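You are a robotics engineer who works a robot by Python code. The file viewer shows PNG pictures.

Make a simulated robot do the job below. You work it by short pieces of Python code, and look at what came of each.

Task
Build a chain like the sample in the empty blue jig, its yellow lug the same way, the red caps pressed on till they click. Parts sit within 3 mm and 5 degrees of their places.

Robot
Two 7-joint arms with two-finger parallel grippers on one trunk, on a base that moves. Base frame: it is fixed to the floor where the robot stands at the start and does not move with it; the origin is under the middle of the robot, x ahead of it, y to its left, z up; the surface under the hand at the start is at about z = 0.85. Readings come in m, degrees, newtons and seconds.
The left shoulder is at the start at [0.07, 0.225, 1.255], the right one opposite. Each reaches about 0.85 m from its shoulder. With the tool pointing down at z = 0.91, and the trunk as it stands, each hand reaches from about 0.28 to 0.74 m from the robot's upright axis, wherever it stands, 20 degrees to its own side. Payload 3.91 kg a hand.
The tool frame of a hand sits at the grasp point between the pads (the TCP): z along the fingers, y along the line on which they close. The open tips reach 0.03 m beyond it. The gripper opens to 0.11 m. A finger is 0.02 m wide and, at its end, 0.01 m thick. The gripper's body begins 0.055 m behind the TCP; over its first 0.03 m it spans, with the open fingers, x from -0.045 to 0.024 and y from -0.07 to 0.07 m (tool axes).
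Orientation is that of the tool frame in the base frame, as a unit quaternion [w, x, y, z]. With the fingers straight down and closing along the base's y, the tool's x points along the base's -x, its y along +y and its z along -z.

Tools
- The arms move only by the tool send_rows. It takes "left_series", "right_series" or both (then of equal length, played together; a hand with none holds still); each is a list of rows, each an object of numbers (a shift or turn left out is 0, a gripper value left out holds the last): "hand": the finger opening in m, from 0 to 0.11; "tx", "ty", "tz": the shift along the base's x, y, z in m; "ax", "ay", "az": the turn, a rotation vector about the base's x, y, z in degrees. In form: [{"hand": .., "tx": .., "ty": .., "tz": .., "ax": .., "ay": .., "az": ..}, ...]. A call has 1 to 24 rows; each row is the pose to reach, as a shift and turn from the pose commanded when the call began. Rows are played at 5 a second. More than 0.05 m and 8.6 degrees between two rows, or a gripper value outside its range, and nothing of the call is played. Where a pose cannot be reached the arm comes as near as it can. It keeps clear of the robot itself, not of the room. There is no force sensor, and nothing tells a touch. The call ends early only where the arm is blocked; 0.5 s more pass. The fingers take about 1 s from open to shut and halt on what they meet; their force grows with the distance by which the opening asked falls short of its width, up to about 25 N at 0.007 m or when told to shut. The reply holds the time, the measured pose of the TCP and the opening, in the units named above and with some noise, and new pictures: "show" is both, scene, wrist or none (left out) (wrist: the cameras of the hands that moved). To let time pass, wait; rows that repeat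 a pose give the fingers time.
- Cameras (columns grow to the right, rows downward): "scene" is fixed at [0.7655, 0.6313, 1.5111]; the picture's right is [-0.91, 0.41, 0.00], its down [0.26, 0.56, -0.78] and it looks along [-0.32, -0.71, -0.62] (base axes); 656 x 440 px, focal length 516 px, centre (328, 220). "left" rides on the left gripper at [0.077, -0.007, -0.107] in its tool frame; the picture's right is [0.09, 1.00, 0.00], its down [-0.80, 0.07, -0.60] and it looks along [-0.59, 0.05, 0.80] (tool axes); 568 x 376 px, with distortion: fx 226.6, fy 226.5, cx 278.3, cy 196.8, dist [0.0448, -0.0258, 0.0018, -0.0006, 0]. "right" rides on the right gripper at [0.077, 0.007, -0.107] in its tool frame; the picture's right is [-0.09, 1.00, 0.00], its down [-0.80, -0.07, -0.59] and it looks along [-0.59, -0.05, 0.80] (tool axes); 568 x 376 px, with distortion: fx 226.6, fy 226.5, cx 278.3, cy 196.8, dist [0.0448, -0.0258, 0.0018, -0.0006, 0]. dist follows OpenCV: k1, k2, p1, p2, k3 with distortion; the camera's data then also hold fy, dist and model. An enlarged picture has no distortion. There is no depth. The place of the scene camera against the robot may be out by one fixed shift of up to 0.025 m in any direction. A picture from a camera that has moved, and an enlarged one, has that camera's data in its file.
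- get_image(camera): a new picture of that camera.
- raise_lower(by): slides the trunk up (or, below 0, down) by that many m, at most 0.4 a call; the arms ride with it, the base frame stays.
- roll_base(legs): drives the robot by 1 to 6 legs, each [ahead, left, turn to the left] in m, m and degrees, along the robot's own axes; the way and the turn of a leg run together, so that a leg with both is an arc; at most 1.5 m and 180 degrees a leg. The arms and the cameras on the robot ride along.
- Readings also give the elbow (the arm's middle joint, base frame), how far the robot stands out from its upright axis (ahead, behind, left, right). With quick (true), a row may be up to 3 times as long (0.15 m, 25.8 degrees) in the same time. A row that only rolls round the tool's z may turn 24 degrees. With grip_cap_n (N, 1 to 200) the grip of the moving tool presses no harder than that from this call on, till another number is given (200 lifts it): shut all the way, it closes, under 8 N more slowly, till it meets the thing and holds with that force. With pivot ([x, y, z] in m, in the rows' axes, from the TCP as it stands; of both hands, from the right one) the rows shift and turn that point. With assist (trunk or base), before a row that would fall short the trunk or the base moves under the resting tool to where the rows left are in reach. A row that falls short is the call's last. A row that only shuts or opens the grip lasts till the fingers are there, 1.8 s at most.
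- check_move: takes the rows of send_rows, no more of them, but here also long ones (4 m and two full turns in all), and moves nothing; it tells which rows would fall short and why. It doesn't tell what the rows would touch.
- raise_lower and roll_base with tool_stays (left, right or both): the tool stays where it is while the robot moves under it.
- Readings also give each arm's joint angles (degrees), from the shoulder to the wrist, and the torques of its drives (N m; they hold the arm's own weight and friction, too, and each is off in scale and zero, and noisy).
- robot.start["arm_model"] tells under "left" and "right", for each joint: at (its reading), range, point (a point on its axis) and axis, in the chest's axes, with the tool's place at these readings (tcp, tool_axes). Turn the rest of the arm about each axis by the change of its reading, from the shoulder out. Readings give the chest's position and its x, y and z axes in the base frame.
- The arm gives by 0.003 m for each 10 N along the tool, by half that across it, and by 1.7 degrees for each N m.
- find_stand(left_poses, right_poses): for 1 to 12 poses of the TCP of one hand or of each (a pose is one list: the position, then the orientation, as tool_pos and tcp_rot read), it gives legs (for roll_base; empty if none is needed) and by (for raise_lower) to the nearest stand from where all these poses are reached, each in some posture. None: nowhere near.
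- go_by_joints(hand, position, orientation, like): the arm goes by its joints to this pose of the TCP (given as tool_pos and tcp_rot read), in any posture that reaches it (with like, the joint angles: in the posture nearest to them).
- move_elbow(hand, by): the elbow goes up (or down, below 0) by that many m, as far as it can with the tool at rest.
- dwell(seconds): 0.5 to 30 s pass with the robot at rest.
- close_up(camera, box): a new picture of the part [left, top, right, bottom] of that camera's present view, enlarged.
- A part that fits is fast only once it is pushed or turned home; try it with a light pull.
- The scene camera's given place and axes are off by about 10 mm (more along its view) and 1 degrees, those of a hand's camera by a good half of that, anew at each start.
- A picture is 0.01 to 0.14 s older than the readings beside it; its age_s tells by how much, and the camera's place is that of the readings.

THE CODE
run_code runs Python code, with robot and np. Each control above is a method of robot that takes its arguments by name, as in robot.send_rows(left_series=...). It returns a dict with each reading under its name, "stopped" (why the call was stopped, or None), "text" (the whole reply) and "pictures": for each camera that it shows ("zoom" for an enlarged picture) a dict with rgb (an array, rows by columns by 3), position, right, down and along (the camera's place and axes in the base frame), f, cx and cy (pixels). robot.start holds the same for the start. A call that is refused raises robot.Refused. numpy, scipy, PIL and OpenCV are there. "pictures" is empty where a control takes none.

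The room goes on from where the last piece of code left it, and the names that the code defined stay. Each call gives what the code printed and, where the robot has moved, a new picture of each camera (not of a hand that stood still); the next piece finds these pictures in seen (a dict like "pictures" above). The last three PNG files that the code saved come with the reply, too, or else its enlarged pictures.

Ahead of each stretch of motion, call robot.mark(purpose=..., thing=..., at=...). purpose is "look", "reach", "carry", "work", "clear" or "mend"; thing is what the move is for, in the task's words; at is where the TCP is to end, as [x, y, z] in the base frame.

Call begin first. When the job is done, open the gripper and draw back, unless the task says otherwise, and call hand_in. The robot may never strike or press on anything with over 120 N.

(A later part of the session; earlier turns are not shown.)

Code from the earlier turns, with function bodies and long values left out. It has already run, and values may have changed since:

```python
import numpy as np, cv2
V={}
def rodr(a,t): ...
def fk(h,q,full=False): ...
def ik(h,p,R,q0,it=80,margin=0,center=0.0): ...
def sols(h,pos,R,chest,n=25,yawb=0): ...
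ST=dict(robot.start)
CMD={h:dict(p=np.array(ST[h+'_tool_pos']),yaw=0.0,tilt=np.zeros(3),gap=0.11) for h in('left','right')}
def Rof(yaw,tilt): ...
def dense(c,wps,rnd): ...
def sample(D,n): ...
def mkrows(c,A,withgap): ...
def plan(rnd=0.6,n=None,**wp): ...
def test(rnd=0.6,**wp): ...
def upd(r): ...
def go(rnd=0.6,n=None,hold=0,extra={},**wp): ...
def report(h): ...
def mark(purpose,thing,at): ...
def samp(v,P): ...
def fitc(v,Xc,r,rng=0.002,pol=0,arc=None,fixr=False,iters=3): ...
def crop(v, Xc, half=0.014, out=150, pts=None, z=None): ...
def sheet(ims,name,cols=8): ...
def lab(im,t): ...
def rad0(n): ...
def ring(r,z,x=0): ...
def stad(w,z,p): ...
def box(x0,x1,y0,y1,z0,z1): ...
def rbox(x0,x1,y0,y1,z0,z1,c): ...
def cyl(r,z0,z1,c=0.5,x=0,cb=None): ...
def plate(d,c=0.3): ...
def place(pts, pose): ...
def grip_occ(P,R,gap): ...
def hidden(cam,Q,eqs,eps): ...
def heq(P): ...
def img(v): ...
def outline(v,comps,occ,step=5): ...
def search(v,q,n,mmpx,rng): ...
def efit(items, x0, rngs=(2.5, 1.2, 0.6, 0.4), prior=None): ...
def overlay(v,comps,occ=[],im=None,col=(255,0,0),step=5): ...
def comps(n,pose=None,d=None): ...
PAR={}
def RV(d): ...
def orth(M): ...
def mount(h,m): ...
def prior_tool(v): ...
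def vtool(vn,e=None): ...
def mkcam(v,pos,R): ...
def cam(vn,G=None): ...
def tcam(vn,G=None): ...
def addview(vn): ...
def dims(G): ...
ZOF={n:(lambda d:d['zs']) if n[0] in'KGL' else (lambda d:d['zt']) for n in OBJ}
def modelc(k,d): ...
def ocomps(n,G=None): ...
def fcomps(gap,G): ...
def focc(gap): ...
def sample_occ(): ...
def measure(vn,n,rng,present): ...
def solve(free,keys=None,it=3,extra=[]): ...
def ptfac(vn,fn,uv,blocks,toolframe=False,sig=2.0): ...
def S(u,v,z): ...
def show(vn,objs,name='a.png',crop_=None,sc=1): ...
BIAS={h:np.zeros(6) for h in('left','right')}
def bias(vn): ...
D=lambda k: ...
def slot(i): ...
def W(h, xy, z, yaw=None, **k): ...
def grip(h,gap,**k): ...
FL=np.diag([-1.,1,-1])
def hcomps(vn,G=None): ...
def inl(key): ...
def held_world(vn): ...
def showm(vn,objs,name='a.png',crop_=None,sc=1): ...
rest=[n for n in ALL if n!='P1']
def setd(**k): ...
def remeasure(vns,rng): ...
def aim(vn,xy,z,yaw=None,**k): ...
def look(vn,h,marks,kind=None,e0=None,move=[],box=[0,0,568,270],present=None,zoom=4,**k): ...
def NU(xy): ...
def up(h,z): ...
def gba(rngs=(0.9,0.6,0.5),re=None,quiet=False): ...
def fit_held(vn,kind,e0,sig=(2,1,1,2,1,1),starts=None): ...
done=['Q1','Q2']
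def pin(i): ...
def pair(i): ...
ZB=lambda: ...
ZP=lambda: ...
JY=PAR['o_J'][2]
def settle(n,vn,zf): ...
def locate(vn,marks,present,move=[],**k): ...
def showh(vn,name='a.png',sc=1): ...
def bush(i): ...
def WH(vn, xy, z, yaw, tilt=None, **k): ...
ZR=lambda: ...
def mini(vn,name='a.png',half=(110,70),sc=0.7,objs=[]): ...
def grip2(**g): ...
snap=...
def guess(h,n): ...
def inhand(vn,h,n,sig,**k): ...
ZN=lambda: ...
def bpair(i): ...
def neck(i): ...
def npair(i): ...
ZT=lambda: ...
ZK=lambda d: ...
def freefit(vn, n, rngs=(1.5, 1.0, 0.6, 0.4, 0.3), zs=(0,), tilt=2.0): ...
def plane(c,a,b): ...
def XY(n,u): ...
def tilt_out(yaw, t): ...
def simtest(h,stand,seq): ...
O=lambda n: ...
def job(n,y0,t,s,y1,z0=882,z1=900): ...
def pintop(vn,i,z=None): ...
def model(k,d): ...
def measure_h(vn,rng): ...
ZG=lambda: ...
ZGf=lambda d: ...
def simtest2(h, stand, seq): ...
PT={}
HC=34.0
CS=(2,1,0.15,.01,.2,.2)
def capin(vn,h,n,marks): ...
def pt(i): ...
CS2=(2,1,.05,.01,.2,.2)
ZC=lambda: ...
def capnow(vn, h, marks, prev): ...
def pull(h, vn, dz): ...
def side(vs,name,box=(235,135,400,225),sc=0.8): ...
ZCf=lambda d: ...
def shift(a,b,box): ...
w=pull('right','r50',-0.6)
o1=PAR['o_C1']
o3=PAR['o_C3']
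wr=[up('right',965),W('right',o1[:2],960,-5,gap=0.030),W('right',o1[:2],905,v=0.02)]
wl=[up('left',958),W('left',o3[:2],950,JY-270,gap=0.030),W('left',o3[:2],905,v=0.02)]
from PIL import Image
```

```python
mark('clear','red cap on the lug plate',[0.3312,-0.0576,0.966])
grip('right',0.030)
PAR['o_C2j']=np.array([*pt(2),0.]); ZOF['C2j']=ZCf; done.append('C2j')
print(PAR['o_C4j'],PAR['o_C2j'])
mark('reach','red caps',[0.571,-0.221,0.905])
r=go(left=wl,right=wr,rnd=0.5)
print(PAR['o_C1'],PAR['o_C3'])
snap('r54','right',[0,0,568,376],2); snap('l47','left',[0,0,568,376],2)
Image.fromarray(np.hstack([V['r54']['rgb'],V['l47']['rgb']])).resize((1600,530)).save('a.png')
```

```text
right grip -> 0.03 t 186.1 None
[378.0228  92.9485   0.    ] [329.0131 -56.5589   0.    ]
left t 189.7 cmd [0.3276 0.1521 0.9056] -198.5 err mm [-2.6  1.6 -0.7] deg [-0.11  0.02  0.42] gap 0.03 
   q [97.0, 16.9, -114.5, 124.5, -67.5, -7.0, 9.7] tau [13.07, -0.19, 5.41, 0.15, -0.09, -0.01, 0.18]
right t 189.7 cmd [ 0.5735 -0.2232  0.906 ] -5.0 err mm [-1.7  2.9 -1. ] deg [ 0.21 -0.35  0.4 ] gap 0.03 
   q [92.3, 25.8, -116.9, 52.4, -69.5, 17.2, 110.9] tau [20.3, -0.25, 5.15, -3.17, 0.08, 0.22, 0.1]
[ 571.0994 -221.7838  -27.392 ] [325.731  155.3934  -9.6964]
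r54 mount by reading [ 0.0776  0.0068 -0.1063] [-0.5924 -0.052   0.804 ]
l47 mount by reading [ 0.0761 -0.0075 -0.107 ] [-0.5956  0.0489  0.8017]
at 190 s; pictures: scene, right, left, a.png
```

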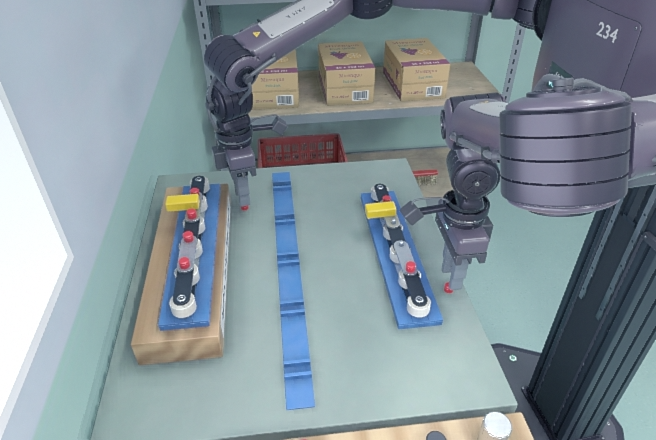

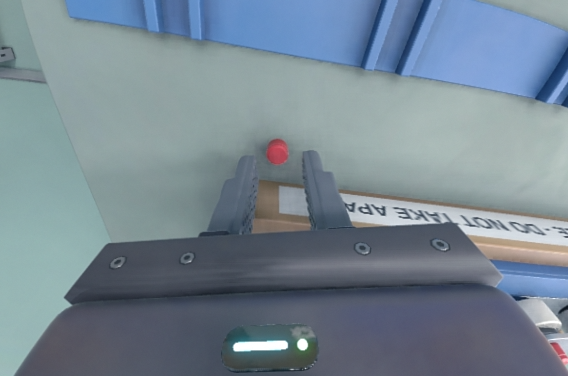

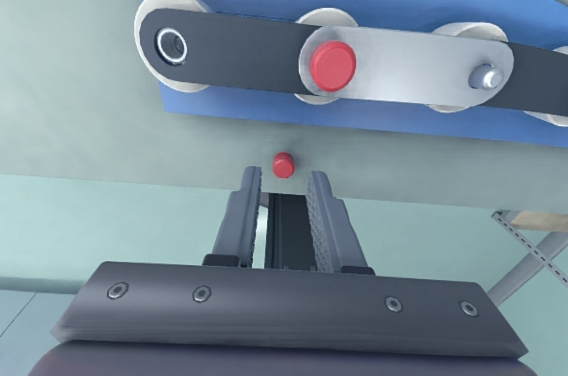

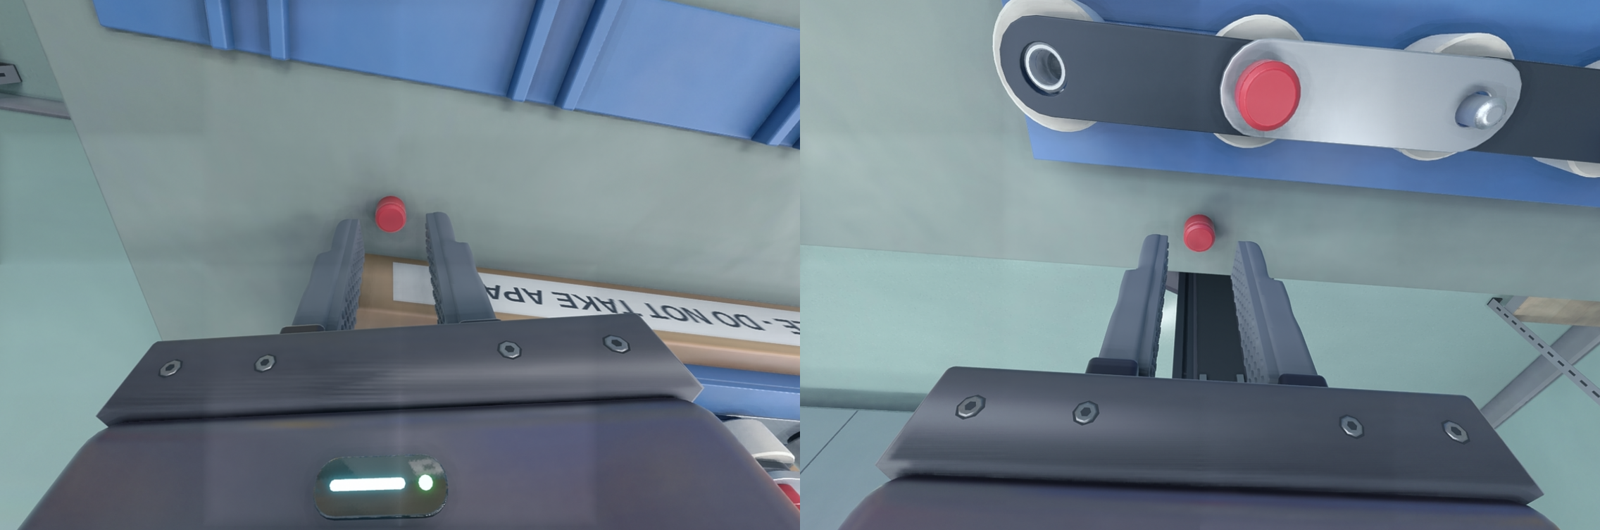

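```python
look('r54','right',['C1'],present=['C1'])
look('l47','left',['J','K3j','Gj','C4j'],move=['C3'],present=rest+done)
print(PAR['o_C1'],PAR['o_C3'],BIAS)
a=showm('r54',['C1'],'a.png',[950,480,1300,800],1.5)
a=showm('l47',['C3','J','K3j','Gj','C4j'],'b.png',[500,0,2200,800],0.8)
```

```text
r54 mount by reading [ 0.0776  0.0068 -0.1063] [-0.5924 -0.052   0.804 ]
r54 sd [0.2  0.09 0.36 0.1  0.1  0.12] ['C1 n62 1.00']
r54 true-cmd [-1.55  2.7  -2.5   0.26 -0.4   0.34] | reading-true [-0.16  0.16  1.54 -0.04  0.05  0.06] | camdata-true [-0.7   0.03  0.94  0.02 -0.02 -0.03]
l47 mount by reading [ 0.0761 -0.0075 -0.107 ] [-0.5956  0.0489  0.8017]
l47 sd [0.02 0.05 0.05 0.05 0.04 0.01] ['J n345 0.99', 'K3j n398 0.99', 'Gj n416 0.94', 'C3 n63 1.00']
   C3 [325.89 155.68  -9.7 ] [0.05 0.04 0.5 ]
l47 true-cmd [-2.25  3.31 -1.45 -0.05  0.34  0.37] | reading-true [-0.33 -1.71  0.75 -0.06 -0.33  0.04] | camdata-true [-1.43 -0.33  1.11  0.14 -0.09 -0.11]
[ 571.0994 -221.7838  -27.392 ] [325.8861 155.6835  -9.7002] {'left': array([-2.2474,  3.3074, -1.4549, -0.0532,  0.3449,  0.3726]), 'right': array([-1.5526,  2.6954, -2.5019,  0.2584, -0.4048,  0.3431])}
at 190 s; pictures: a.png, b.png
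```

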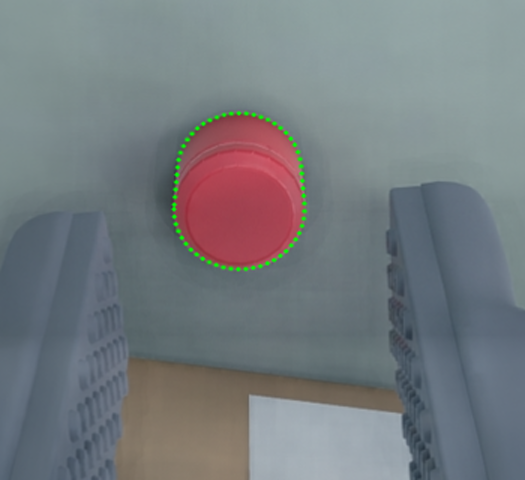

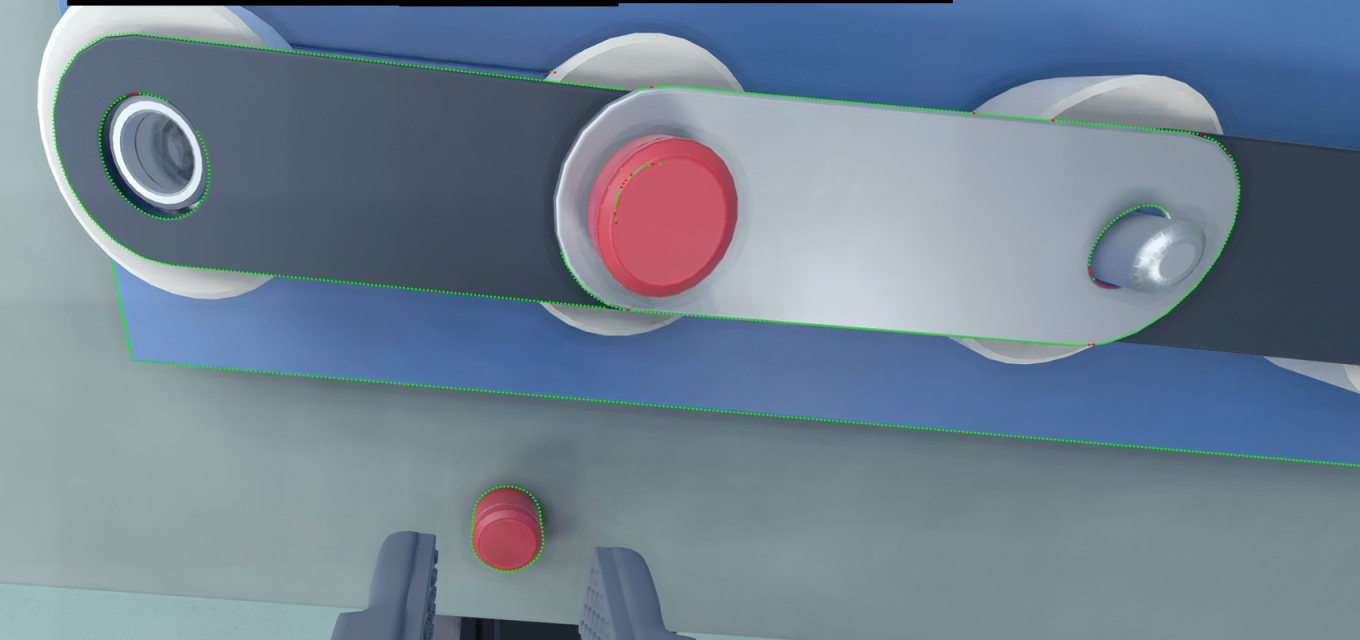

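```python
for i in (2,3,4,5): print(i,pt(i).round(2),pin(i).round(2),PT[i].round(2))
print(PAR['o_Gj'],PAR['o_C4j'],HC,D('zt'))
Image.new('RGB',(8,8)).save('s.png')
```

```text
2 [329.01 -56.56] [329.15 -56.37] [328.88 -56.75]
3 [348.97   3.68] [348.83   3.58] [349.12   3.78]
4 [369.06  63.4 ] [369.02  63.41] [369.11  63.38]
5 [387.94 123.69] [387.91 123.6 ] [387.97 123.78]
[378.489   93.3183  72.5861] [378.0228  92.9485   0.    ] 34.0 847.1062071762054
at 190 s; pictures: s.png
```

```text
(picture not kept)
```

```python
PAR['o_C4j'][:2]=pt(5)
yr=CMD['right']['yaw']+BIAS['right'][5]; yl=JY-270
bz=BIAS['right'].copy(); BIAS['right'][2]=-1.7   # between the reading and the picture
wr=[W('right',PAR['o_C1'][:2],D('zt')+HC,yr,v=0.025)]
wl=[W('left',PAR['o_C3'][:2],D('zt')+HC,yl,v=0.025)]
print(wr,wl)
mark('reach','red caps',[0.571,-0.222,0.881])
r=go(left=wl,right=wr)
look('r55','right',['C1'],present=['C1'])
look('l48','left',['J','K3j'],move=['C3'],present=rest+done)
for h,n in(('right','C1'),('left','C3')):
    c=CMD[h]; P=c['p']*1000+BIAS[h][:3]; R=RV(BIAS[h][3:])@Rof(c['yaw'],c['tilt'])
    print(h,(FL@R.T@(np.r_[PAR['o_'+n][:2],D('zt')]-P)).round(2))
side(['r55','l48'],'a.png',(200,110,370,230),0.8)
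```

```text
[{'p': array([ 0.5727, -0.2245,  0.8828]), 'v': 0.025, 'yaw': np.float64(-4.98641504299741)}] [{'p': array([0.3281, 0.1524, 0.8826]), 'v': 0.025, 'yaw': np.float64(-198.55999884945956)}]
left t 190.6 cmd [0.3281 0.1524 0.8826] -198.6 err mm [-2.8  4.  -0.7] deg [-0.09  0.13  0.5 ] gap 0.03 
   q [94.2, 16.4, -117.0, 122.2, -65.6, -10.0, 7.6] tau [13.84, 0.22, 5.44, 0.79, -0.12, 0.01, 0.18]
right t 190.6 cmd [ 0.5727 -0.2245  0.8828] -5.0 err mm [-1.4  2.1 -0.4] deg [ 0.33 -0.36  0.29] gap 0.03 
   q [89.6, 25.1, -117.1, 50.3, -67.5, 16.7, 110.3] tau [20.93, -0.53, 4.77, -3.57, 0.0, 0.31, 0.07]
r55 mount by reading [ 0.0779  0.0072 -0.1062] [-0.5928 -0.0541  0.8035]
r55 sd [0.17 0.06 0.28 0.1  0.1  0.12] ['C1 n69 1.00']
r55 true-cmd [-1.86  2.42 -2.53  0.26 -0.42  0.24] | reading-true [ 0.5  -0.34  2.12  0.07  0.06  0.05] | camdata-true [-0.22 -0.39  1.46 -0.03 -0.02 -0.02]
l48 mount by reading [ 0.0779 -0.0064 -0.1074] [-0.593   0.0507  0.8037]
l48 sd [0.02 0.07 0.07 0.06 0.06 0.03] ['J n352 1.00', 'K3j n496 1.00', 'C3 n72 1.00']
   C3 [325.86 155.64  -9.71] [0.06 0.08 0.5 ]
l48 true-cmd [-1.98  4.3  -1.61 -0.11  0.37  0.47] | reading-true [-0.85 -0.28  0.95  0.01 -0.24  0.03] | camdata-true [-0.28 -0.91  1.51  0.11 -0.18 -0.01]
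right [  0.05   0.13 -33.17]
left [ -0.24   0.95 -33.85]
at 191 s; pictures: scene, right, left, a.png
```

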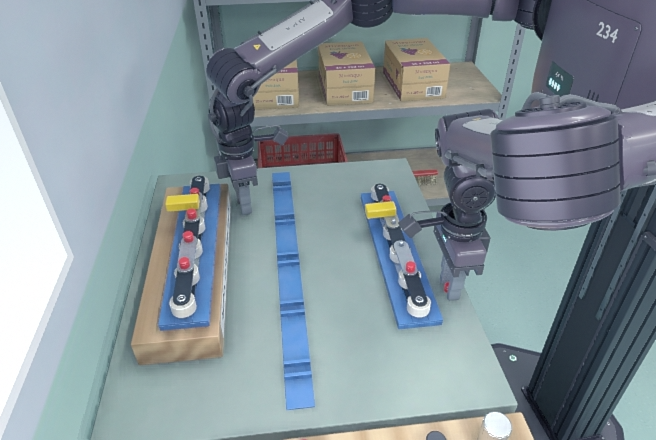

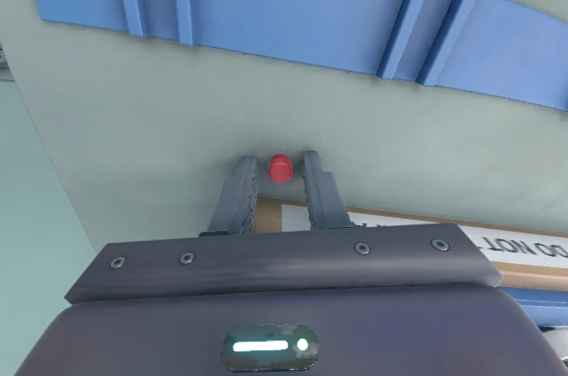

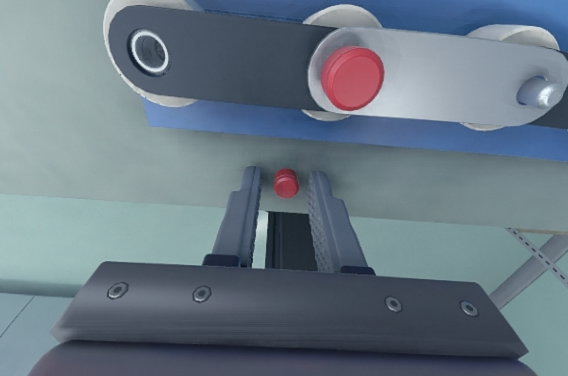

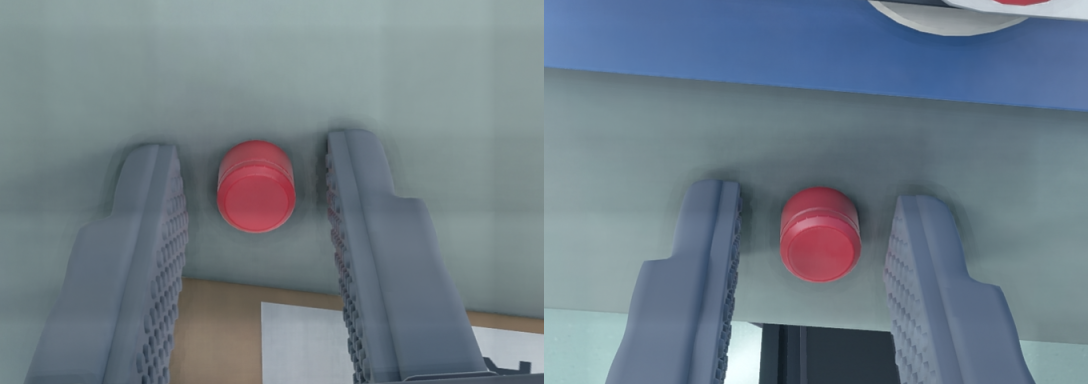

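```python
grip2(left=0.007,right=0.007)
capin('l49','left','C3',['J','K3j'])
snap('r56','right',[235,130,335,215],6); addview('r56'); e0=guess('right','C1'); print('guess',e0.round(2))
fit_held('r56','C',e0,(2,1,2,.01,.2,.2),starts=[(x,0) for x in(-1.2,0,1.2)])
print(CS,CS2)
for k in PAR:
    if k.startswith('h_') and k[2:] in V and V[k[2:]].get('held') and 'C' in str(V[k[2:]].get('held')): print(k,PAR[k].round(2))
showm('r56',[],'a.png',[0,0,600,510],0.9); showm('l49',[],'b.png',[0,0,600,510],0.9)
```

```text
left grip -> 0.015 None
right grip -> 0.0153 None
l49w mount by reading [ 0.0777 -0.0056 -0.1064] [-0.5941  0.0539  0.8026]
l49w sd [0.02 0.08 0.09 0.06 0.06 0.03] ['J n353 0.99', 'K3j n493 0.89']
l49w true-cmd [-1.58  3.5  -1.44 -0.05  0.43  0.46] | reading-true [-0.26  0.13  1.38  0.07 -0.32 -0.09] | camdata-true [-0.4  -1.57  0.99  0.08 -0.12  0.02]
l49 mount by reading [ 0.0777 -0.0056 -0.1064] [-0.5941  0.0539  0.8026]
guess [  0.35   0.   -34.02   0.    -0.18   0.39]
held [ -0.11   0.06 -33.21   0.    -0.18   0.39] sd [0.11 0.03 0.18 0.01 0.19 0.2 ] H n81 1.00 scores [72, 67, 67]
   (free depth above; table depth below)
held [  0.31   0.14 -33.98   0.    -0.21   0.42] sd [0.08 0.03 0.12 0.01 0.19 0.2 ] H n83 1.00 scores [68, 67, 64]
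r56 mount by reading [ 0.0774  0.0057 -0.1074] [-0.5903 -0.0515  0.8055]
guess [  0.05   0.   -33.17   0.    -0.3    0.4 ]
held [ -0.46  -0.08 -31.43   0.    -0.21   0.39] sd [0.11 0.03 0.19 0.01 0.18 0.2 ] H n88 1.00 scores [84, 56, 46]
(2, 1, 0.15, 0.01, 0.2, 0.2) (2, 1, 0.05, 0.01, 0.2, 0.2)
at 192 s; pictures: scene, right, left, a.png, b.png
```

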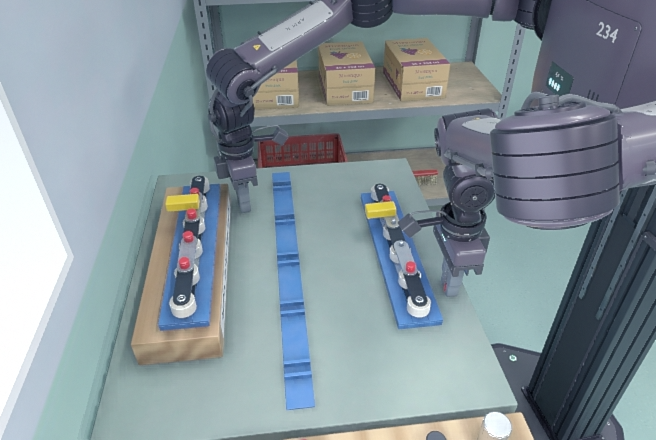

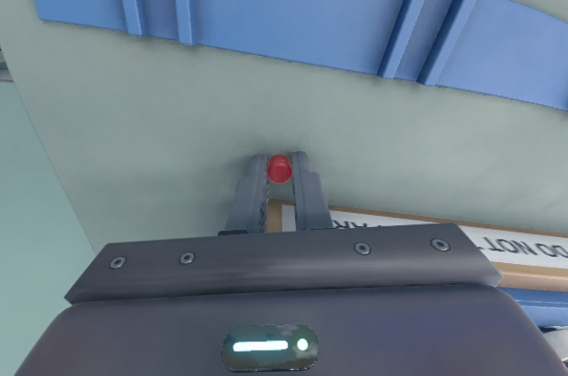

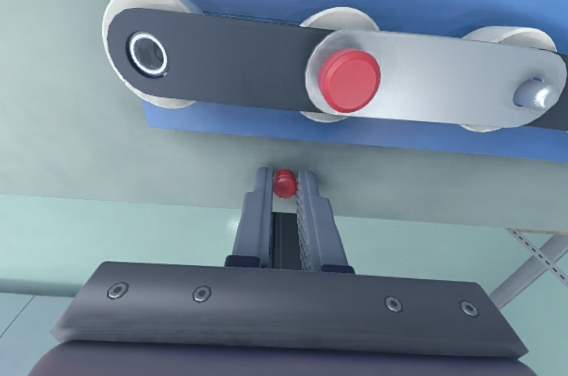

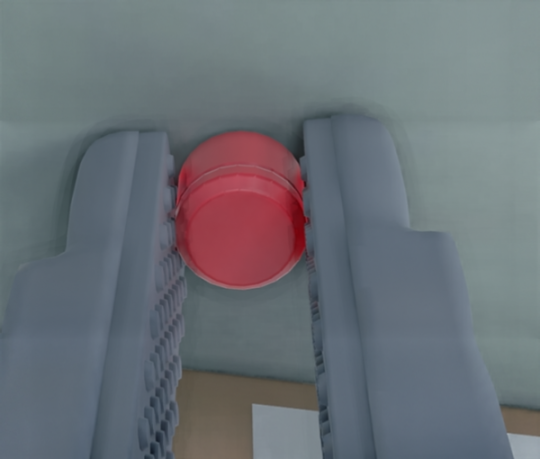

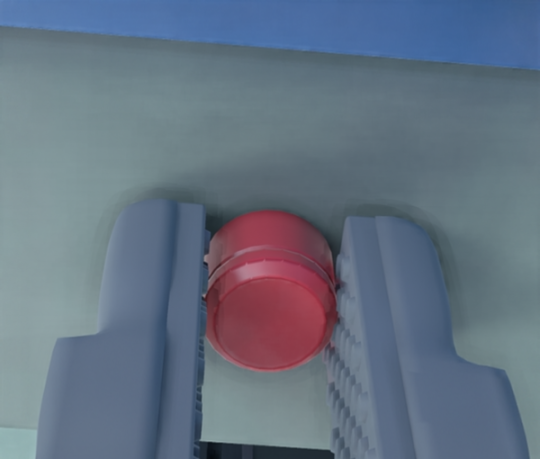

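```python
ks=[k for k in PAR if k.startswith('h_r4') or k.startswith('h_r5')]
for k in ks: print(k,PAR[k].round(2),V[k[2:]]['rgb'].shape,V[k[2:]]['cmd']['p'].round(4))
print(ST['right_tool_pos'] if 'right_tool_pos' in ST else [k for k in ST])
Image.new('RGB',(8,8)).save('s.png')
```

```text
h_r4 [  0.27  -0.17 -38.39  90.03  -0.05   0.08] (1080, 2272, 3) [ 0.3394 -0.0264  0.9003]
h_r5 [  0.32  -0.14 -38.21  90.02   0.05   0.16] (1080, 2272, 3) [ 0.3398 -0.0266  0.8949]
h_r42 [  1.39  -0.18 -29.66 -89.93  -0.1    0.  ] (650, 1050, 3) [ 0.5099 -0.1446  0.8889]
h_r43 [  1.43  -0.19 -29.74 -89.95  -0.14  -0.15] (1080, 2272, 3) [0.3791 0.0917 0.9386]
h_r44 [  1.4   -0.18 -29.55 -89.96  -0.12  -1.11] (1080, 2272, 3) [0.3799 0.0917 0.9214]
h_r45 [  1.74  -1.28 -32.32 -90.63  -0.18  -0.35] (1080, 2272, 3) [0.3799 0.0917 0.9214]
h_r48 [ -0.5   -0.21 -33.45   0.    -0.36   0.33] (510, 600, 3) [0.2825 0.0243 0.8817]
h_r49 [ -0.45  -0.23 -33.42   0.    -0.4    0.49] (1080, 2272, 3) [ 0.33   -0.0573  0.9413]
h_r50 [ -0.49  -0.23 -33.39   0.    -0.47   0.63] (1080, 2272, 3) [ 0.3314 -0.0581  0.9344]
h_r51 [ -0.61  -0.17 -33.09   0.    -0.43   0.72] (1080, 2272, 3) [ 0.3314 -0.0576  0.9226]
h_r52 [ -0.75  -0.15 -32.95  -0.    -0.39   0.83] (1080, 2272, 3) [ 0.3314 -0.0576  0.9321]
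h_r53 [-31.77   0.44 -40.59  -0.35   1.54  -0.11] (1080, 2272, 3) [ 0.3312 -0.0576  0.9273]
h_r56 [ -0.46  -0.08 -31.43   0.    -0.21   0.39] (510, 600, 3) [ 0.5727 -0.2245  0.8828]
[0.5718, -0.2224, 0.8807]
at 192 s; pictures: s.png
```

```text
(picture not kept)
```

```python
A=V['r48']['rgb']; B=V['r56']['rgb']
Image.fromarray(np.hstack([A[80:380,130:400],B[80:380,130:400]])).resize((1350,750),Image.LANCZOS).save('a.png')
keep=PAR['h_r48'].copy()
fit_held('r48','C',keep,(2,1,2,.01,.2,.2),starts=[(x,0) for x in(-1.2,0,1.2)]); PAR['h_r48']=keep
for z in (-32.5,-33.2,-34): 
    fit_held('r56','C',np.array([0.3,0,z,0,-.3,.4]),CS2,starts=[(x,0) for x in(-1.2,0,1.2)])
```

```text
held [ -1.12  -0.17 -32.21   0.    -0.38   0.33] sd [0.11 0.03 0.2  0.01 0.19 0.2 ] H n85 1.00 scores [79, 79, 46]
held [  0.07  -0.12 -32.45   0.    -0.3    0.62] sd [0.04 0.03 0.05 0.01 0.18 0.19] H n87 1.00 scores [69, 68, 62]
held [  0.35  -0.13 -33.2   -0.    -0.37   0.46] sd [0.04 0.03 0.05 0.01 0.19 0.19] H n88 1.00 scores [60, 49, 46]
held [  0.72  -0.15 -34.    -0.    -0.37   0.44] sd [0.04 0.03 0.05 0.01 0.19 0.19] H n88 0.98 scores [62, 30, 29]
at 192 s; pictures: a.png
```

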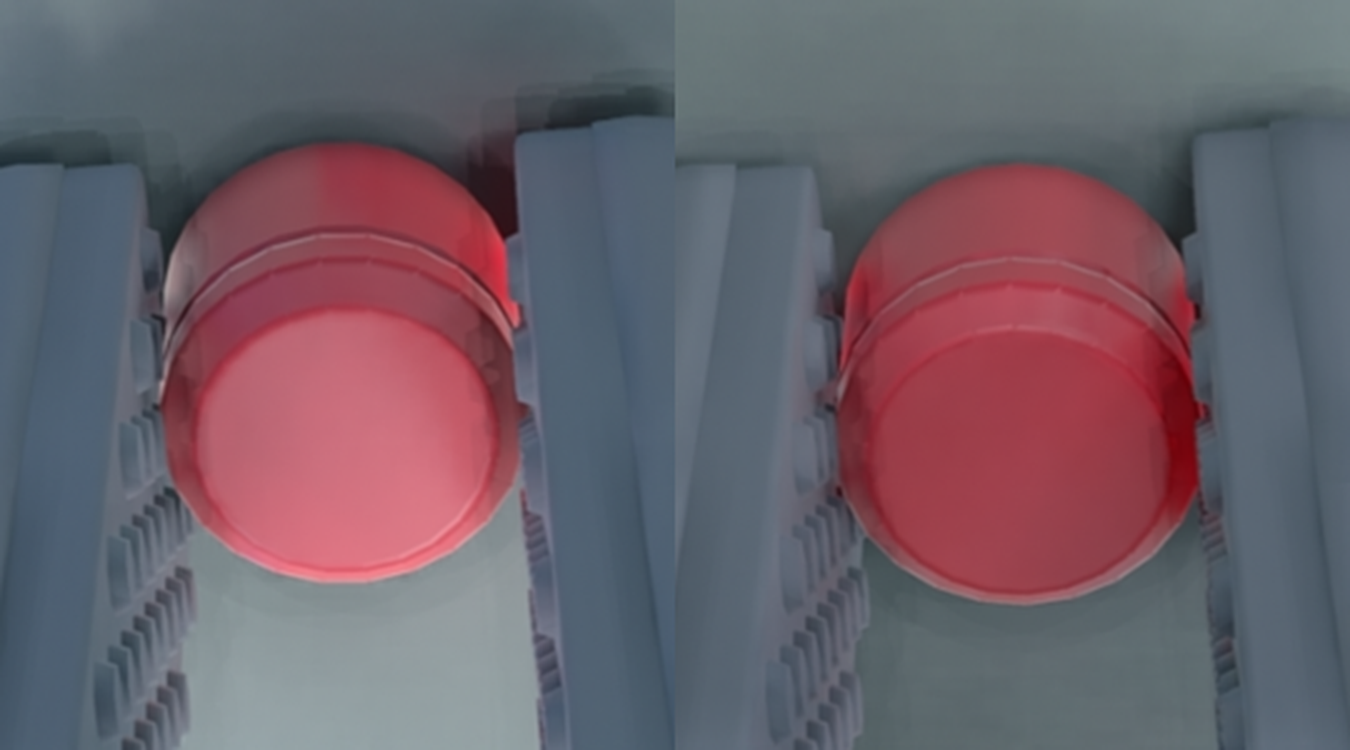

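```python
fit_held('r56','C',np.array([0.25,0,-32.9,0,-.3,.4]),CS2,starts=[(x,0) for x in(-.6,0,.6)])
rest.remove('C3'); rest.remove('C1')
BIAS['left'][:3]=(-2.0,3.2,-1.4)
yl=JY-270
c0=held_world('l49')[0]
wl=[WH('l49',c0[:2],ZP()+28,yl),WH('l49',pt(4),ZP()+28,yl),WH('l49',pt(4),ZP()+5,yl,v=0.02)]
print(wl)
mark('carry','red cap onto the grey plate pin',wl[-1]['p'])
r=go(left=wl,rnd=0.5)
look('l50','left',['J','K3j','Gj'],'C',PAR['h_l49'],present=rest+done,sig=CS2)
print(pt(4))
try:
    c,im=pintop('l50',4)
except Exception as e: print(e)
mini('l50',objs=['J','K3j','Gj'])
```

```text
held [  0.28  -0.14 -32.85   0.    -0.29   0.65] sd [0.04 0.03 0.05 0.01 0.19 0.19] H n88 1.00 scores [57, 57, 56]
[{'p': array([0.3281, 0.152 , 0.9656]), 'yaw': np.float64(-198.64907498668333), 'tilt': array([0., 0., 0.])}, {'p': array([0.3714, 0.0602, 0.9656]), 'yaw': np.float64(-198.64907498668333), 'tilt': array([0., 0., 0.])}, {'p': array([0.3714, 0.0602, 0.9426]), 'v': 0.02, 'yaw': np.float64(-198.64907498668333), 'tilt': array([0., 0., 0.])}]
left t 193.8 cmd [0.3714 0.0602 0.9426] -198.6 err mm [-2.9  1.7  0.4] deg [0.02 0.11 0.46] gap 0.015 
   q [103.4, 3.9, -111.1, 106.3, -67.0, 7.2, 6.3] tau [14.69, 1.45, 6.08, -1.44, -0.01, -0.09, 0.22]
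l50 mount by reading [ 0.0765 -0.0087 -0.107 ] [-0.5932  0.0515  0.8035]
held [  0.34   0.1  -33.99   0.    -0.17   0.42] sd [0.04 0.03 0.05 0.01 0.19 0.2 ] H n56 1.00 scores [50, 50, 50, 50, 50, 50, 50, 50]
l50 sd [0.06 0.08 0.06 0.03 0.04 0.02] ['J n668 0.90', 'K3j n219 0.97', 'Gj n139 0.99']
l50 true-cmd [-1.78  2.83 -1.05  0.02  0.37  0.57] | reading-true [-1.12 -1.16  1.4   0.   -0.26 -0.11] | camdata-true [-1.25  0.8   1.5   0.06 -0.16 -0.13]
part at [369.05  63.08 907.62] 161.92
[369.0623  63.3951]
pin 4 top [369.07  63.37] r 3.01 q 0.39 model [369.02  63.41]
at 194 s; pictures: scene, left, a.png
```

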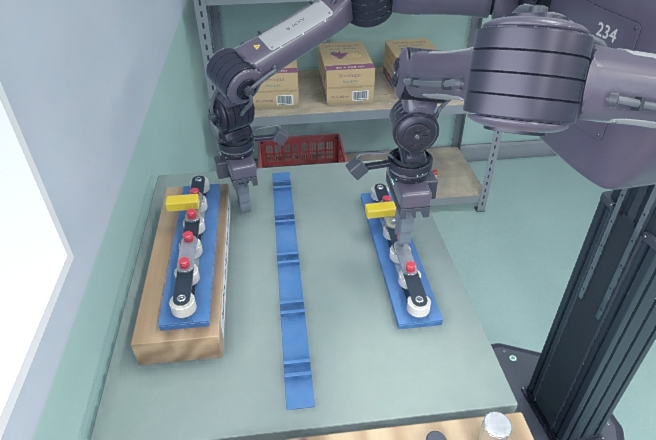

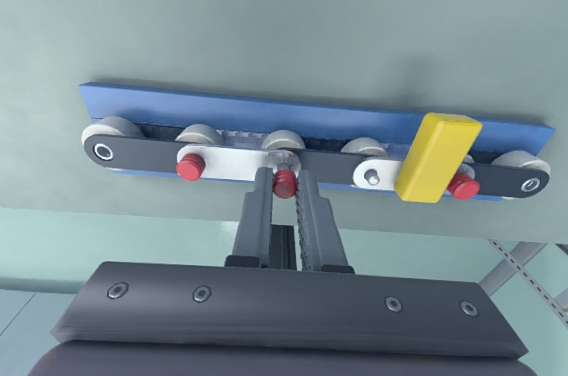

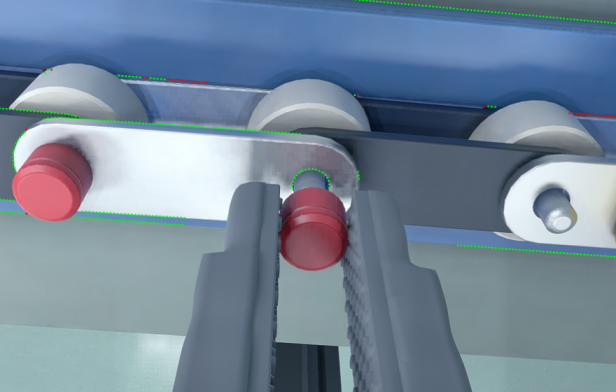

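```python
w1=aim('l50',pt(4),903.5,v=0.006); w2=aim('l50',pt(4),899.5,v=0.004)
mark('carry','red cap onto the grey plate pin',w2['p'])
r=go(left=[w1,w2],rnd=0.2)
look('l51','left',['J','K3j','Gj'],'C',PAR['h_l50'],present=rest+done,sig=CS2)
print(pt(4)); mini('l51',objs=['J','K3j','Gj'])
```

```text
aim: shift [ 0.02  0.32 -4.12] turn 0 part tilt [-0.08 -0.04]
aim: shift [ 0.02  0.32 -8.12] turn 0 part tilt [-0.08 -0.04]
left t 194.8 cmd [0.3714 0.0605 0.9345] -198.6 err mm [-3.1  2.4  0.3] deg [0.02 0.11 0.59] gap 0.015 
   q [102.5, 3.8, -111.9, 105.9, -66.4, 6.3, 5.9] tau [14.77, 0.52, 6.0, -1.51, -0.04, 0.05, 0.19]
l51 mount by reading [ 0.0771 -0.0071 -0.1064] [-0.5947  0.0527  0.8022]
held [  0.31   0.09 -33.99   0.    -0.13   0.44] sd [0.04 0.04 0.05 0.01 0.19 0.2 ] H n56 1.00 scores [48, 48, 48, 48, 48, 48, 48, 47]
l51 sd [0.05 0.11 0.06 0.03 0.04 0.02] ['J n676 0.87', 'K3j n228 0.97', 'Gj n126 0.99']
l51 true-cmd [-1.75  3.6  -1.06  0.    0.41  0.58] | reading-true [-1.37 -1.25  1.33  0.02 -0.3   0.01] | camdata-true [-1.68 -1.15  0.99  0.05 -0.07  0.01]
part at [369.1   64.17 899.49] 161.93
[369.0623  63.3951]
at 195 s; pictures: scene, left, a.png
```

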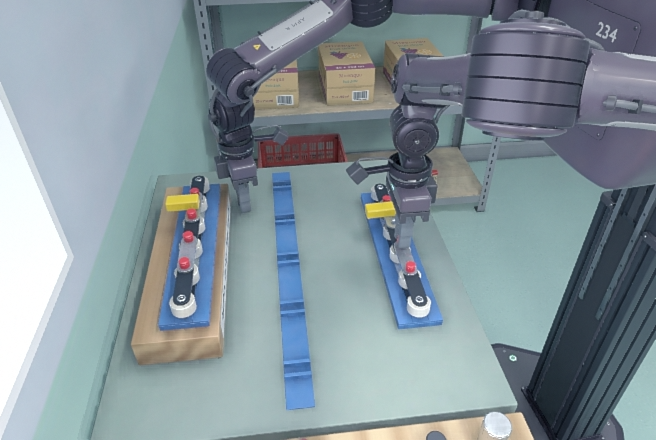

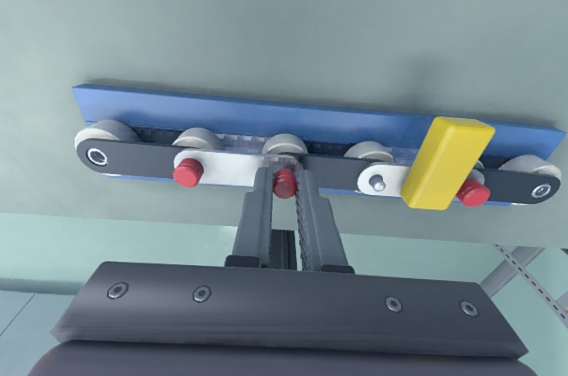

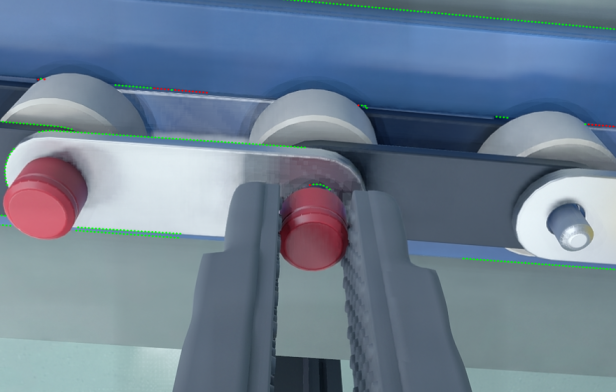

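```python
tgt=pt(4)+np.array([0,0.15])
w1=aim('l51',tgt,897.5,v=0.003); w=aim('l51',tgt,ZC()-5.3,v=0.003)
mark('work','press the red cap till it clicks',w['p'])
r=go(left=[w1,w],rnd=0.2)
c=capnow('l52','left',['J','K3j','Gj'],'l51'); mini('l52',objs=['J','K3j','Gj'])
```

```text
aim: shift [-0.04 -0.62 -1.99] turn 0 part tilt [-0.05  0.01]
aim: shift [ -0.04  -0.62 -11.23] turn 0 part tilt [-0.05  0.01]
left t 196.0 cmd [0.3714 0.0599 0.9233] -198.6 err mm [-2.2  2.   3.9] deg [0.13 0.09 0.46] gap 0.0151 
   q [101.6, 3.2, -112.6, 104.8, -66.1, 5.7, 5.5] tau [11.02, -0.49, 3.3, -1.54, 0.76, -0.53, 0.22]
l52 mount by reading [ 0.0762 -0.0079 -0.1079] [-0.5912  0.0537  0.8048]
held [  0.36   0.09 -33.23   0.    -0.02   0.48] sd [0.07 0.04 0.12 0.01 0.27 0.3 ] H n56 1.00 scores [48, 48, 47, 16]
l52 sd [0.05 0.1  0.06 0.03 0.04 0.02] ['J n644 0.86', 'K3j n235 0.97', 'Gj n126 1.00']
l52 true-cmd [-1.66  3.49  3.71  0.07  0.17  0.56] | reading-true [-0.52 -1.52  0.18  0.06 -0.07 -0.1 ] | camdata-true [-1.05 -0.6   1.02  0.   -0.08 -0.03]
cap at [369.25  63.49 893.79] home 893.56
at 196 s; pictures: scene, left, a.png
```

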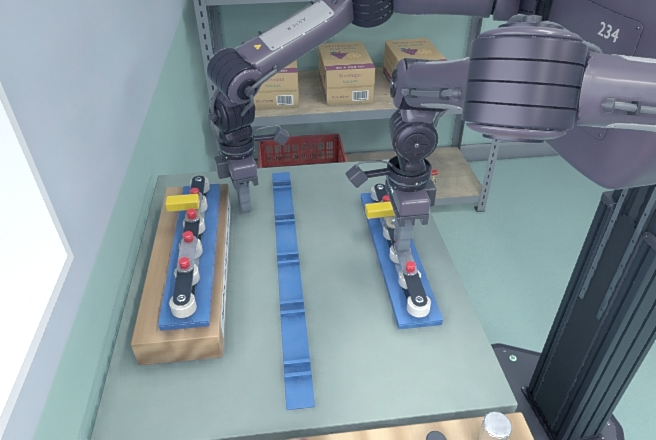

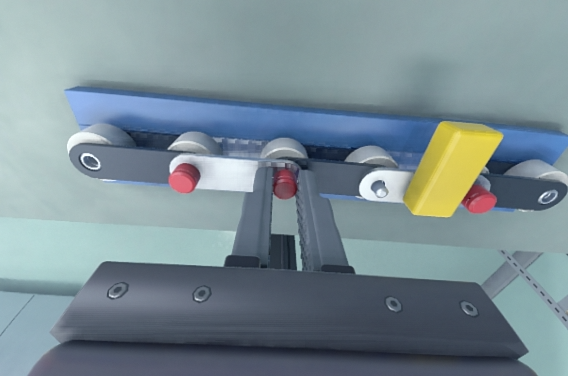

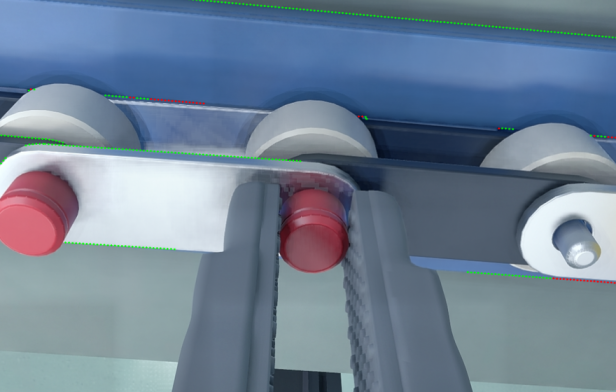

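```python
w=pull('left','l51',3.0)
mark('work','check the red cap with a light pull',w['p'])
r=go(left=[w])
snap('l53','left',[0,0,568,270],4); fit_held('l53','C',PAR['h_l52'],(0.08,0.5,3,.01,.3,.3),starts=[(0,z) for z in(0,-0.7,-1.5)])
b=locate('l53',['J'],rest+done); print('cap',held_world('l53')[0].round(2))
print('plate shift',shift('l52','l53',(195,150,250,195)),'jig',shift('l52','l53',(150,85,400,125)),'cap5',shift('l52','l53',(165,160,205,200)),'lug plate',shift('l52','l53',(358,165,405,205)))
side(['l52','l53'],'a.png',(160,120,410,225),0.7)
```

```text
aim: shift [ 0.    0.   -2.93] turn 0 part tilt [-0.05  0.01]
left t 197.0 cmd [0.3714 0.0599 0.9316] -198.6 err mm [-3.4  3.  -3.3] deg [0.15 0.21 0.35] gap 0.015 
   q [101.8, 3.4, -112.3, 105.5, -66.2, 5.6, 5.8] tau [16.31, 1.29, 7.63, -0.98, 0.24, 0.07, 0.25]
l53 mount by reading [ 0.0771 -0.007  -0.1074] [-0.5906  0.055   0.8052]
held [  0.4    0.12 -33.12  -0.     0.06   0.54] sd [0.07 0.04 0.12 0.01 0.28 0.3 ] H n54 0.98 scores [47, 46, 16]
l53 sd [0.13 0.22 0.09 0.05 0.08 0.02] ['J n661 0.87']
l53 true-cmd [-2.38  2.68 -3.94  0.08  0.21  0.43] | reading-true [-1.    0.29  0.64  0.07 -0.01 -0.09] | camdata-true [-0.88 -0.11  0.99 -0.08 -0.02  0.01]
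cap [368.45  62.67 894.54]
plate shift (array([ 0.03, -0.87], dtype=float32), 0.992) jig (array([-28.7 ,  -6.27], dtype=float32), 0.953) cap5 (array([ 0.18, -2.2 ], dtype=float32), 0.987) lug plate (array([-2.78, -4.67], dtype=float32), 0.998)
at 197 s; pictures: scene, a.png
```

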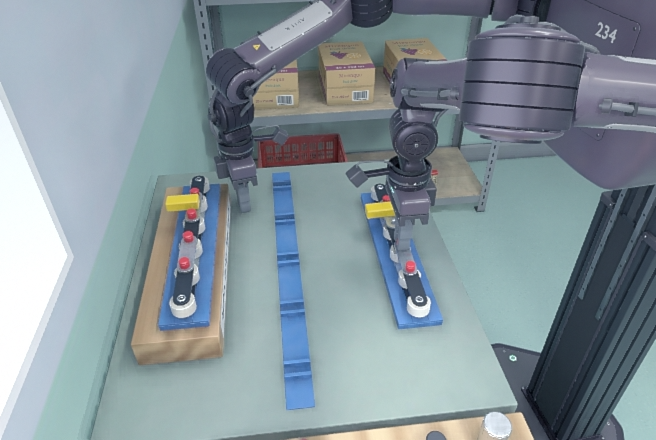

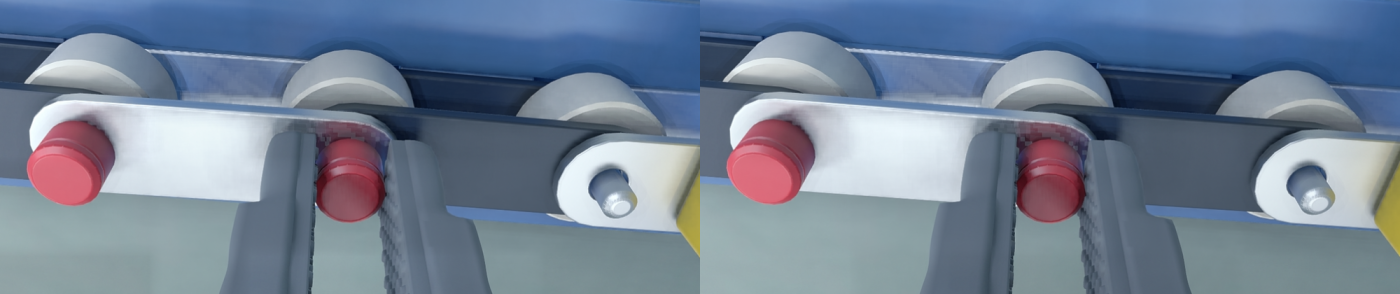

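```python
w=pull('left','l51',-0.9)
mark('work','set the chain back after the pull',w['p'])
r=go(left=[w])
c=capnow('l54','left',['J','K3j','Gj'],'l53')
BIAS['right'][:]=(-1.7,2.4,-1.7,0.26,-0.42,0.24)
c0=held_world('r56')[0] if False else None
p0=CMD['right']['p'].copy()
BIAS['right'][:]=(-2.1,1.3,-0.9,0.35,0.15,0.0)
wr=[dict(p=np.r_[p0[:2],0.955]),WH('r56',pt(3),ZP()+32,72.),WH('r56',pt(3),ZP()+5,72.,v=0.02)]
wl=[up('left',975),W('left',XY(385,425),1000,JY-270)]
print(wr,wl,NU(pt(3)),NU(pt(5)))
Image.new('RGB',(8,8)).save('s.png')
```

```text
aim: shift [ 0.    0.   -6.83] turn 0 part tilt [-0.05  0.01]
left t 197.7 cmd [0.3714 0.0599 0.9277] -198.6 err mm [-3.1  1.6  0.3] deg [0.15 0.21 0.35] gap 0.015 
   q [101.6, 3.4, -112.4, 105.2, -66.1, 5.6, 5.6] tau [13.73, 0.83, 5.27, -1.75, 0.12, -0.28, 0.19]
l54 mount by reading [ 0.0764 -0.0082 -0.107 ] [-0.5905  0.0555  0.8052]
held [  0.46   0.13 -33.2   -0.     0.11   0.58] sd [0.07 0.04 0.12 0.01 0.28 0.3 ] H n54 1.00 scores [47, 47, 17, 15]
l54 sd [0.06 0.1  0.08 0.04 0.05 0.02] ['J n646 0.82', 'K3j n235 0.97', 'Gj n127 0.74']
l54 true-cmd [-2.05  3.22 -0.7   0.01  0.32  0.48] | reading-true [-1.03 -1.65  1.    0.14 -0.11 -0.14] | camdata-true [-1.23 -0.8   0.95 -0.03 -0.12 -0.03]
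cap at [368.67  63.17 893.8 ] home 893.56
[{'p': array([ 0.5727, -0.2245,  0.955 ])}, {'p': array([0.3509, 0.0022, 0.968 ]), 'yaw': np.float64(72.0), 'tilt': array([0., 0., 0.])}, {'p': array([0.3509, 0.0022, 0.941 ]), 'v': 0.02, 'yaw': np.float64(72.0), 'tilt': array([0., 0., 0.])}] [{'p': array([0.3714, 0.0599, 0.9761])}, {'p': array([0.5002, 0.28  , 1.0011]), 'yaw': np.float64(-198.76538989672545)}] [330.3892 112.42  ] [329.951  238.6008]
at 198 s; pictures: scene, s.png
```

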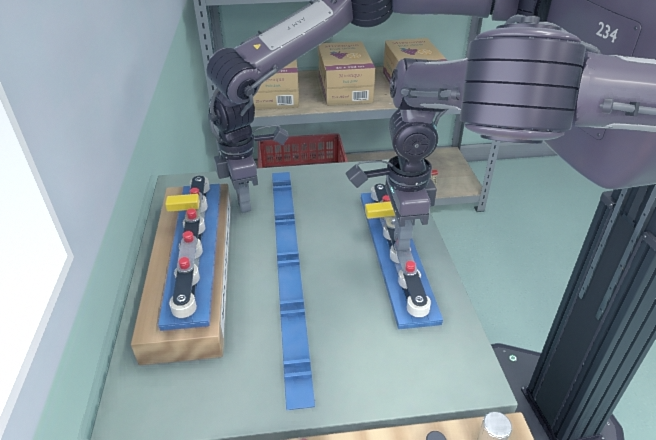

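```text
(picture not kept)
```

```python
r=test(0.5,left=wl,right=wr)
mark('clear','red cap on the grey plate',wl[-1]['p'])
grip('left',0.030)
PAR['o_C3j']=np.array([*pt(4),0.]); ZOF['C3j']=ZCf; done.append('C3j')
if 'short' not in r['text'] or 'no row' in r['text'].lower() or 'all' in r['text'].lower(): pass
Image.new('RGB',(8,8)).save('s.png')
A=plan(0.5,None,left=wl,right=wr)
print([round(float(np.linalg.norm(a[:3]-b[:3])),3) for a,b in zip(A['left'],A['right'])])
print(A['right'][:,:4].round(3))
```

```text
15 rows: every row is in reach
left grip -> 0.0303 t 198.6 None
[0.35, 0.348, 0.334, 0.315, 0.299, 0.285, 0.274, 0.267, 0.263, 0.263, 0.267, 0.274, 0.286, 0.307, 0.321]
[[ 0.573 -0.224  0.904 -4.98 ]
 [ 0.571 -0.223  0.939 -4.403]
 [ 0.559 -0.21   0.955 -0.139]
 [ 0.539 -0.19   0.957  6.8  ]
 [ 0.518 -0.169  0.958 13.941]
 [ 0.498 -0.148  0.959 21.083]
 [ 0.477 -0.127  0.961 28.225]
 [ 0.456 -0.106  0.962 35.367]
 [ 0.436 -0.085  0.963 42.509]
 [ 0.415 -0.064  0.964 49.651]
 [ 0.395 -0.043  0.965 56.793]
 [ 0.374 -0.022  0.967 63.912]
 [ 0.357 -0.004  0.965 69.978]
 [ 0.351  0.002  0.951 71.919]
 [ 0.351  0.002  0.941 72.   ]]
at 199 s; pictures: scene, left, s.png
```

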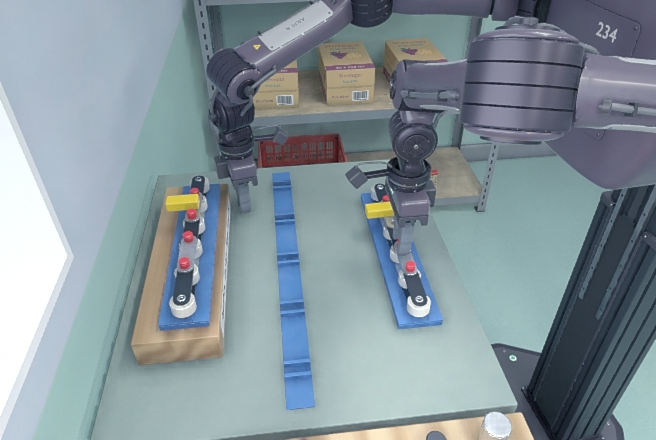

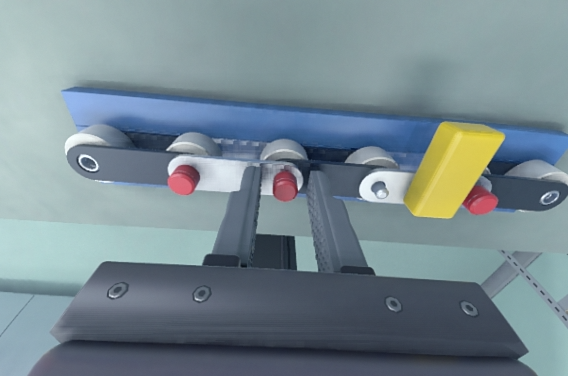

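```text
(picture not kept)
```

```python
mark('carry','red cap onto the lug plate pin',wr[-1]['p'])
r=go(left=wl,right=wr,rnd=0.5)
look('r57','right',['J','K1j','Gj'],'C',PAR['h_r56'],present=rest+done,sig=CS2)
print(pt(3))
mini('r57',objs=['J','K1j','Gj','Lj'],half=(130,110),sc=0.9)
```

```text
left t 202.7 cmd [0.5002 0.28   1.0011] -198.8 err mm [-1.7  3.1 -0.6] deg [-0.08  0.24  0.12] gap 0.0303 
   q [117.1, 46.0, -121.2, 114.8, -72.2, 12.3, -30.0] tau [14.2, -2.71, 6.18, -1.82, -0.11, 0.0, 0.23]
right t 202.7 cmd [0.3509 0.0022 0.941 ] 72.0 err mm [-0.4  2.1 -0.1] deg [0.53 0.24 0.18] gap 0.0153 
   q [102.1, 32.7, -113.3, 123.7, -70.1, -0.6, 93.6] tau [13.64, -0.14, 6.17, -0.82, 0.14, 0.15, 0.16]
r57 mount by reading [ 0.0772  0.0067 -0.1057] [-0.5923 -0.0549  0.8038]
held [  0.26  -0.15 -32.82   0.    -0.25   0.75] sd [0.04 0.03 0.05 0.01 0.19 0.19] H n59 0.97 scores [50, 47, 47, 47, 46, 46, 46, 46]
r57 sd [0.19 0.49 0.13 0.08 0.06 0.03] ['J n190 1.00', 'K1j n81 1.00']
r57 true-cmd [-0.75  2.99 -0.78  0.52 -0.12  0.09] | reading-true [ 0.4  -0.85  0.67  0.01  0.37  0.09] | camdata-true [ 1.05 -1.12 -0.5   0.02  0.22  0.  ]
part at [350.4    5.64 907.41] 72.09
[348.9724   3.6803]
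at 203 s; pictures: scene, right, left, a.png
```

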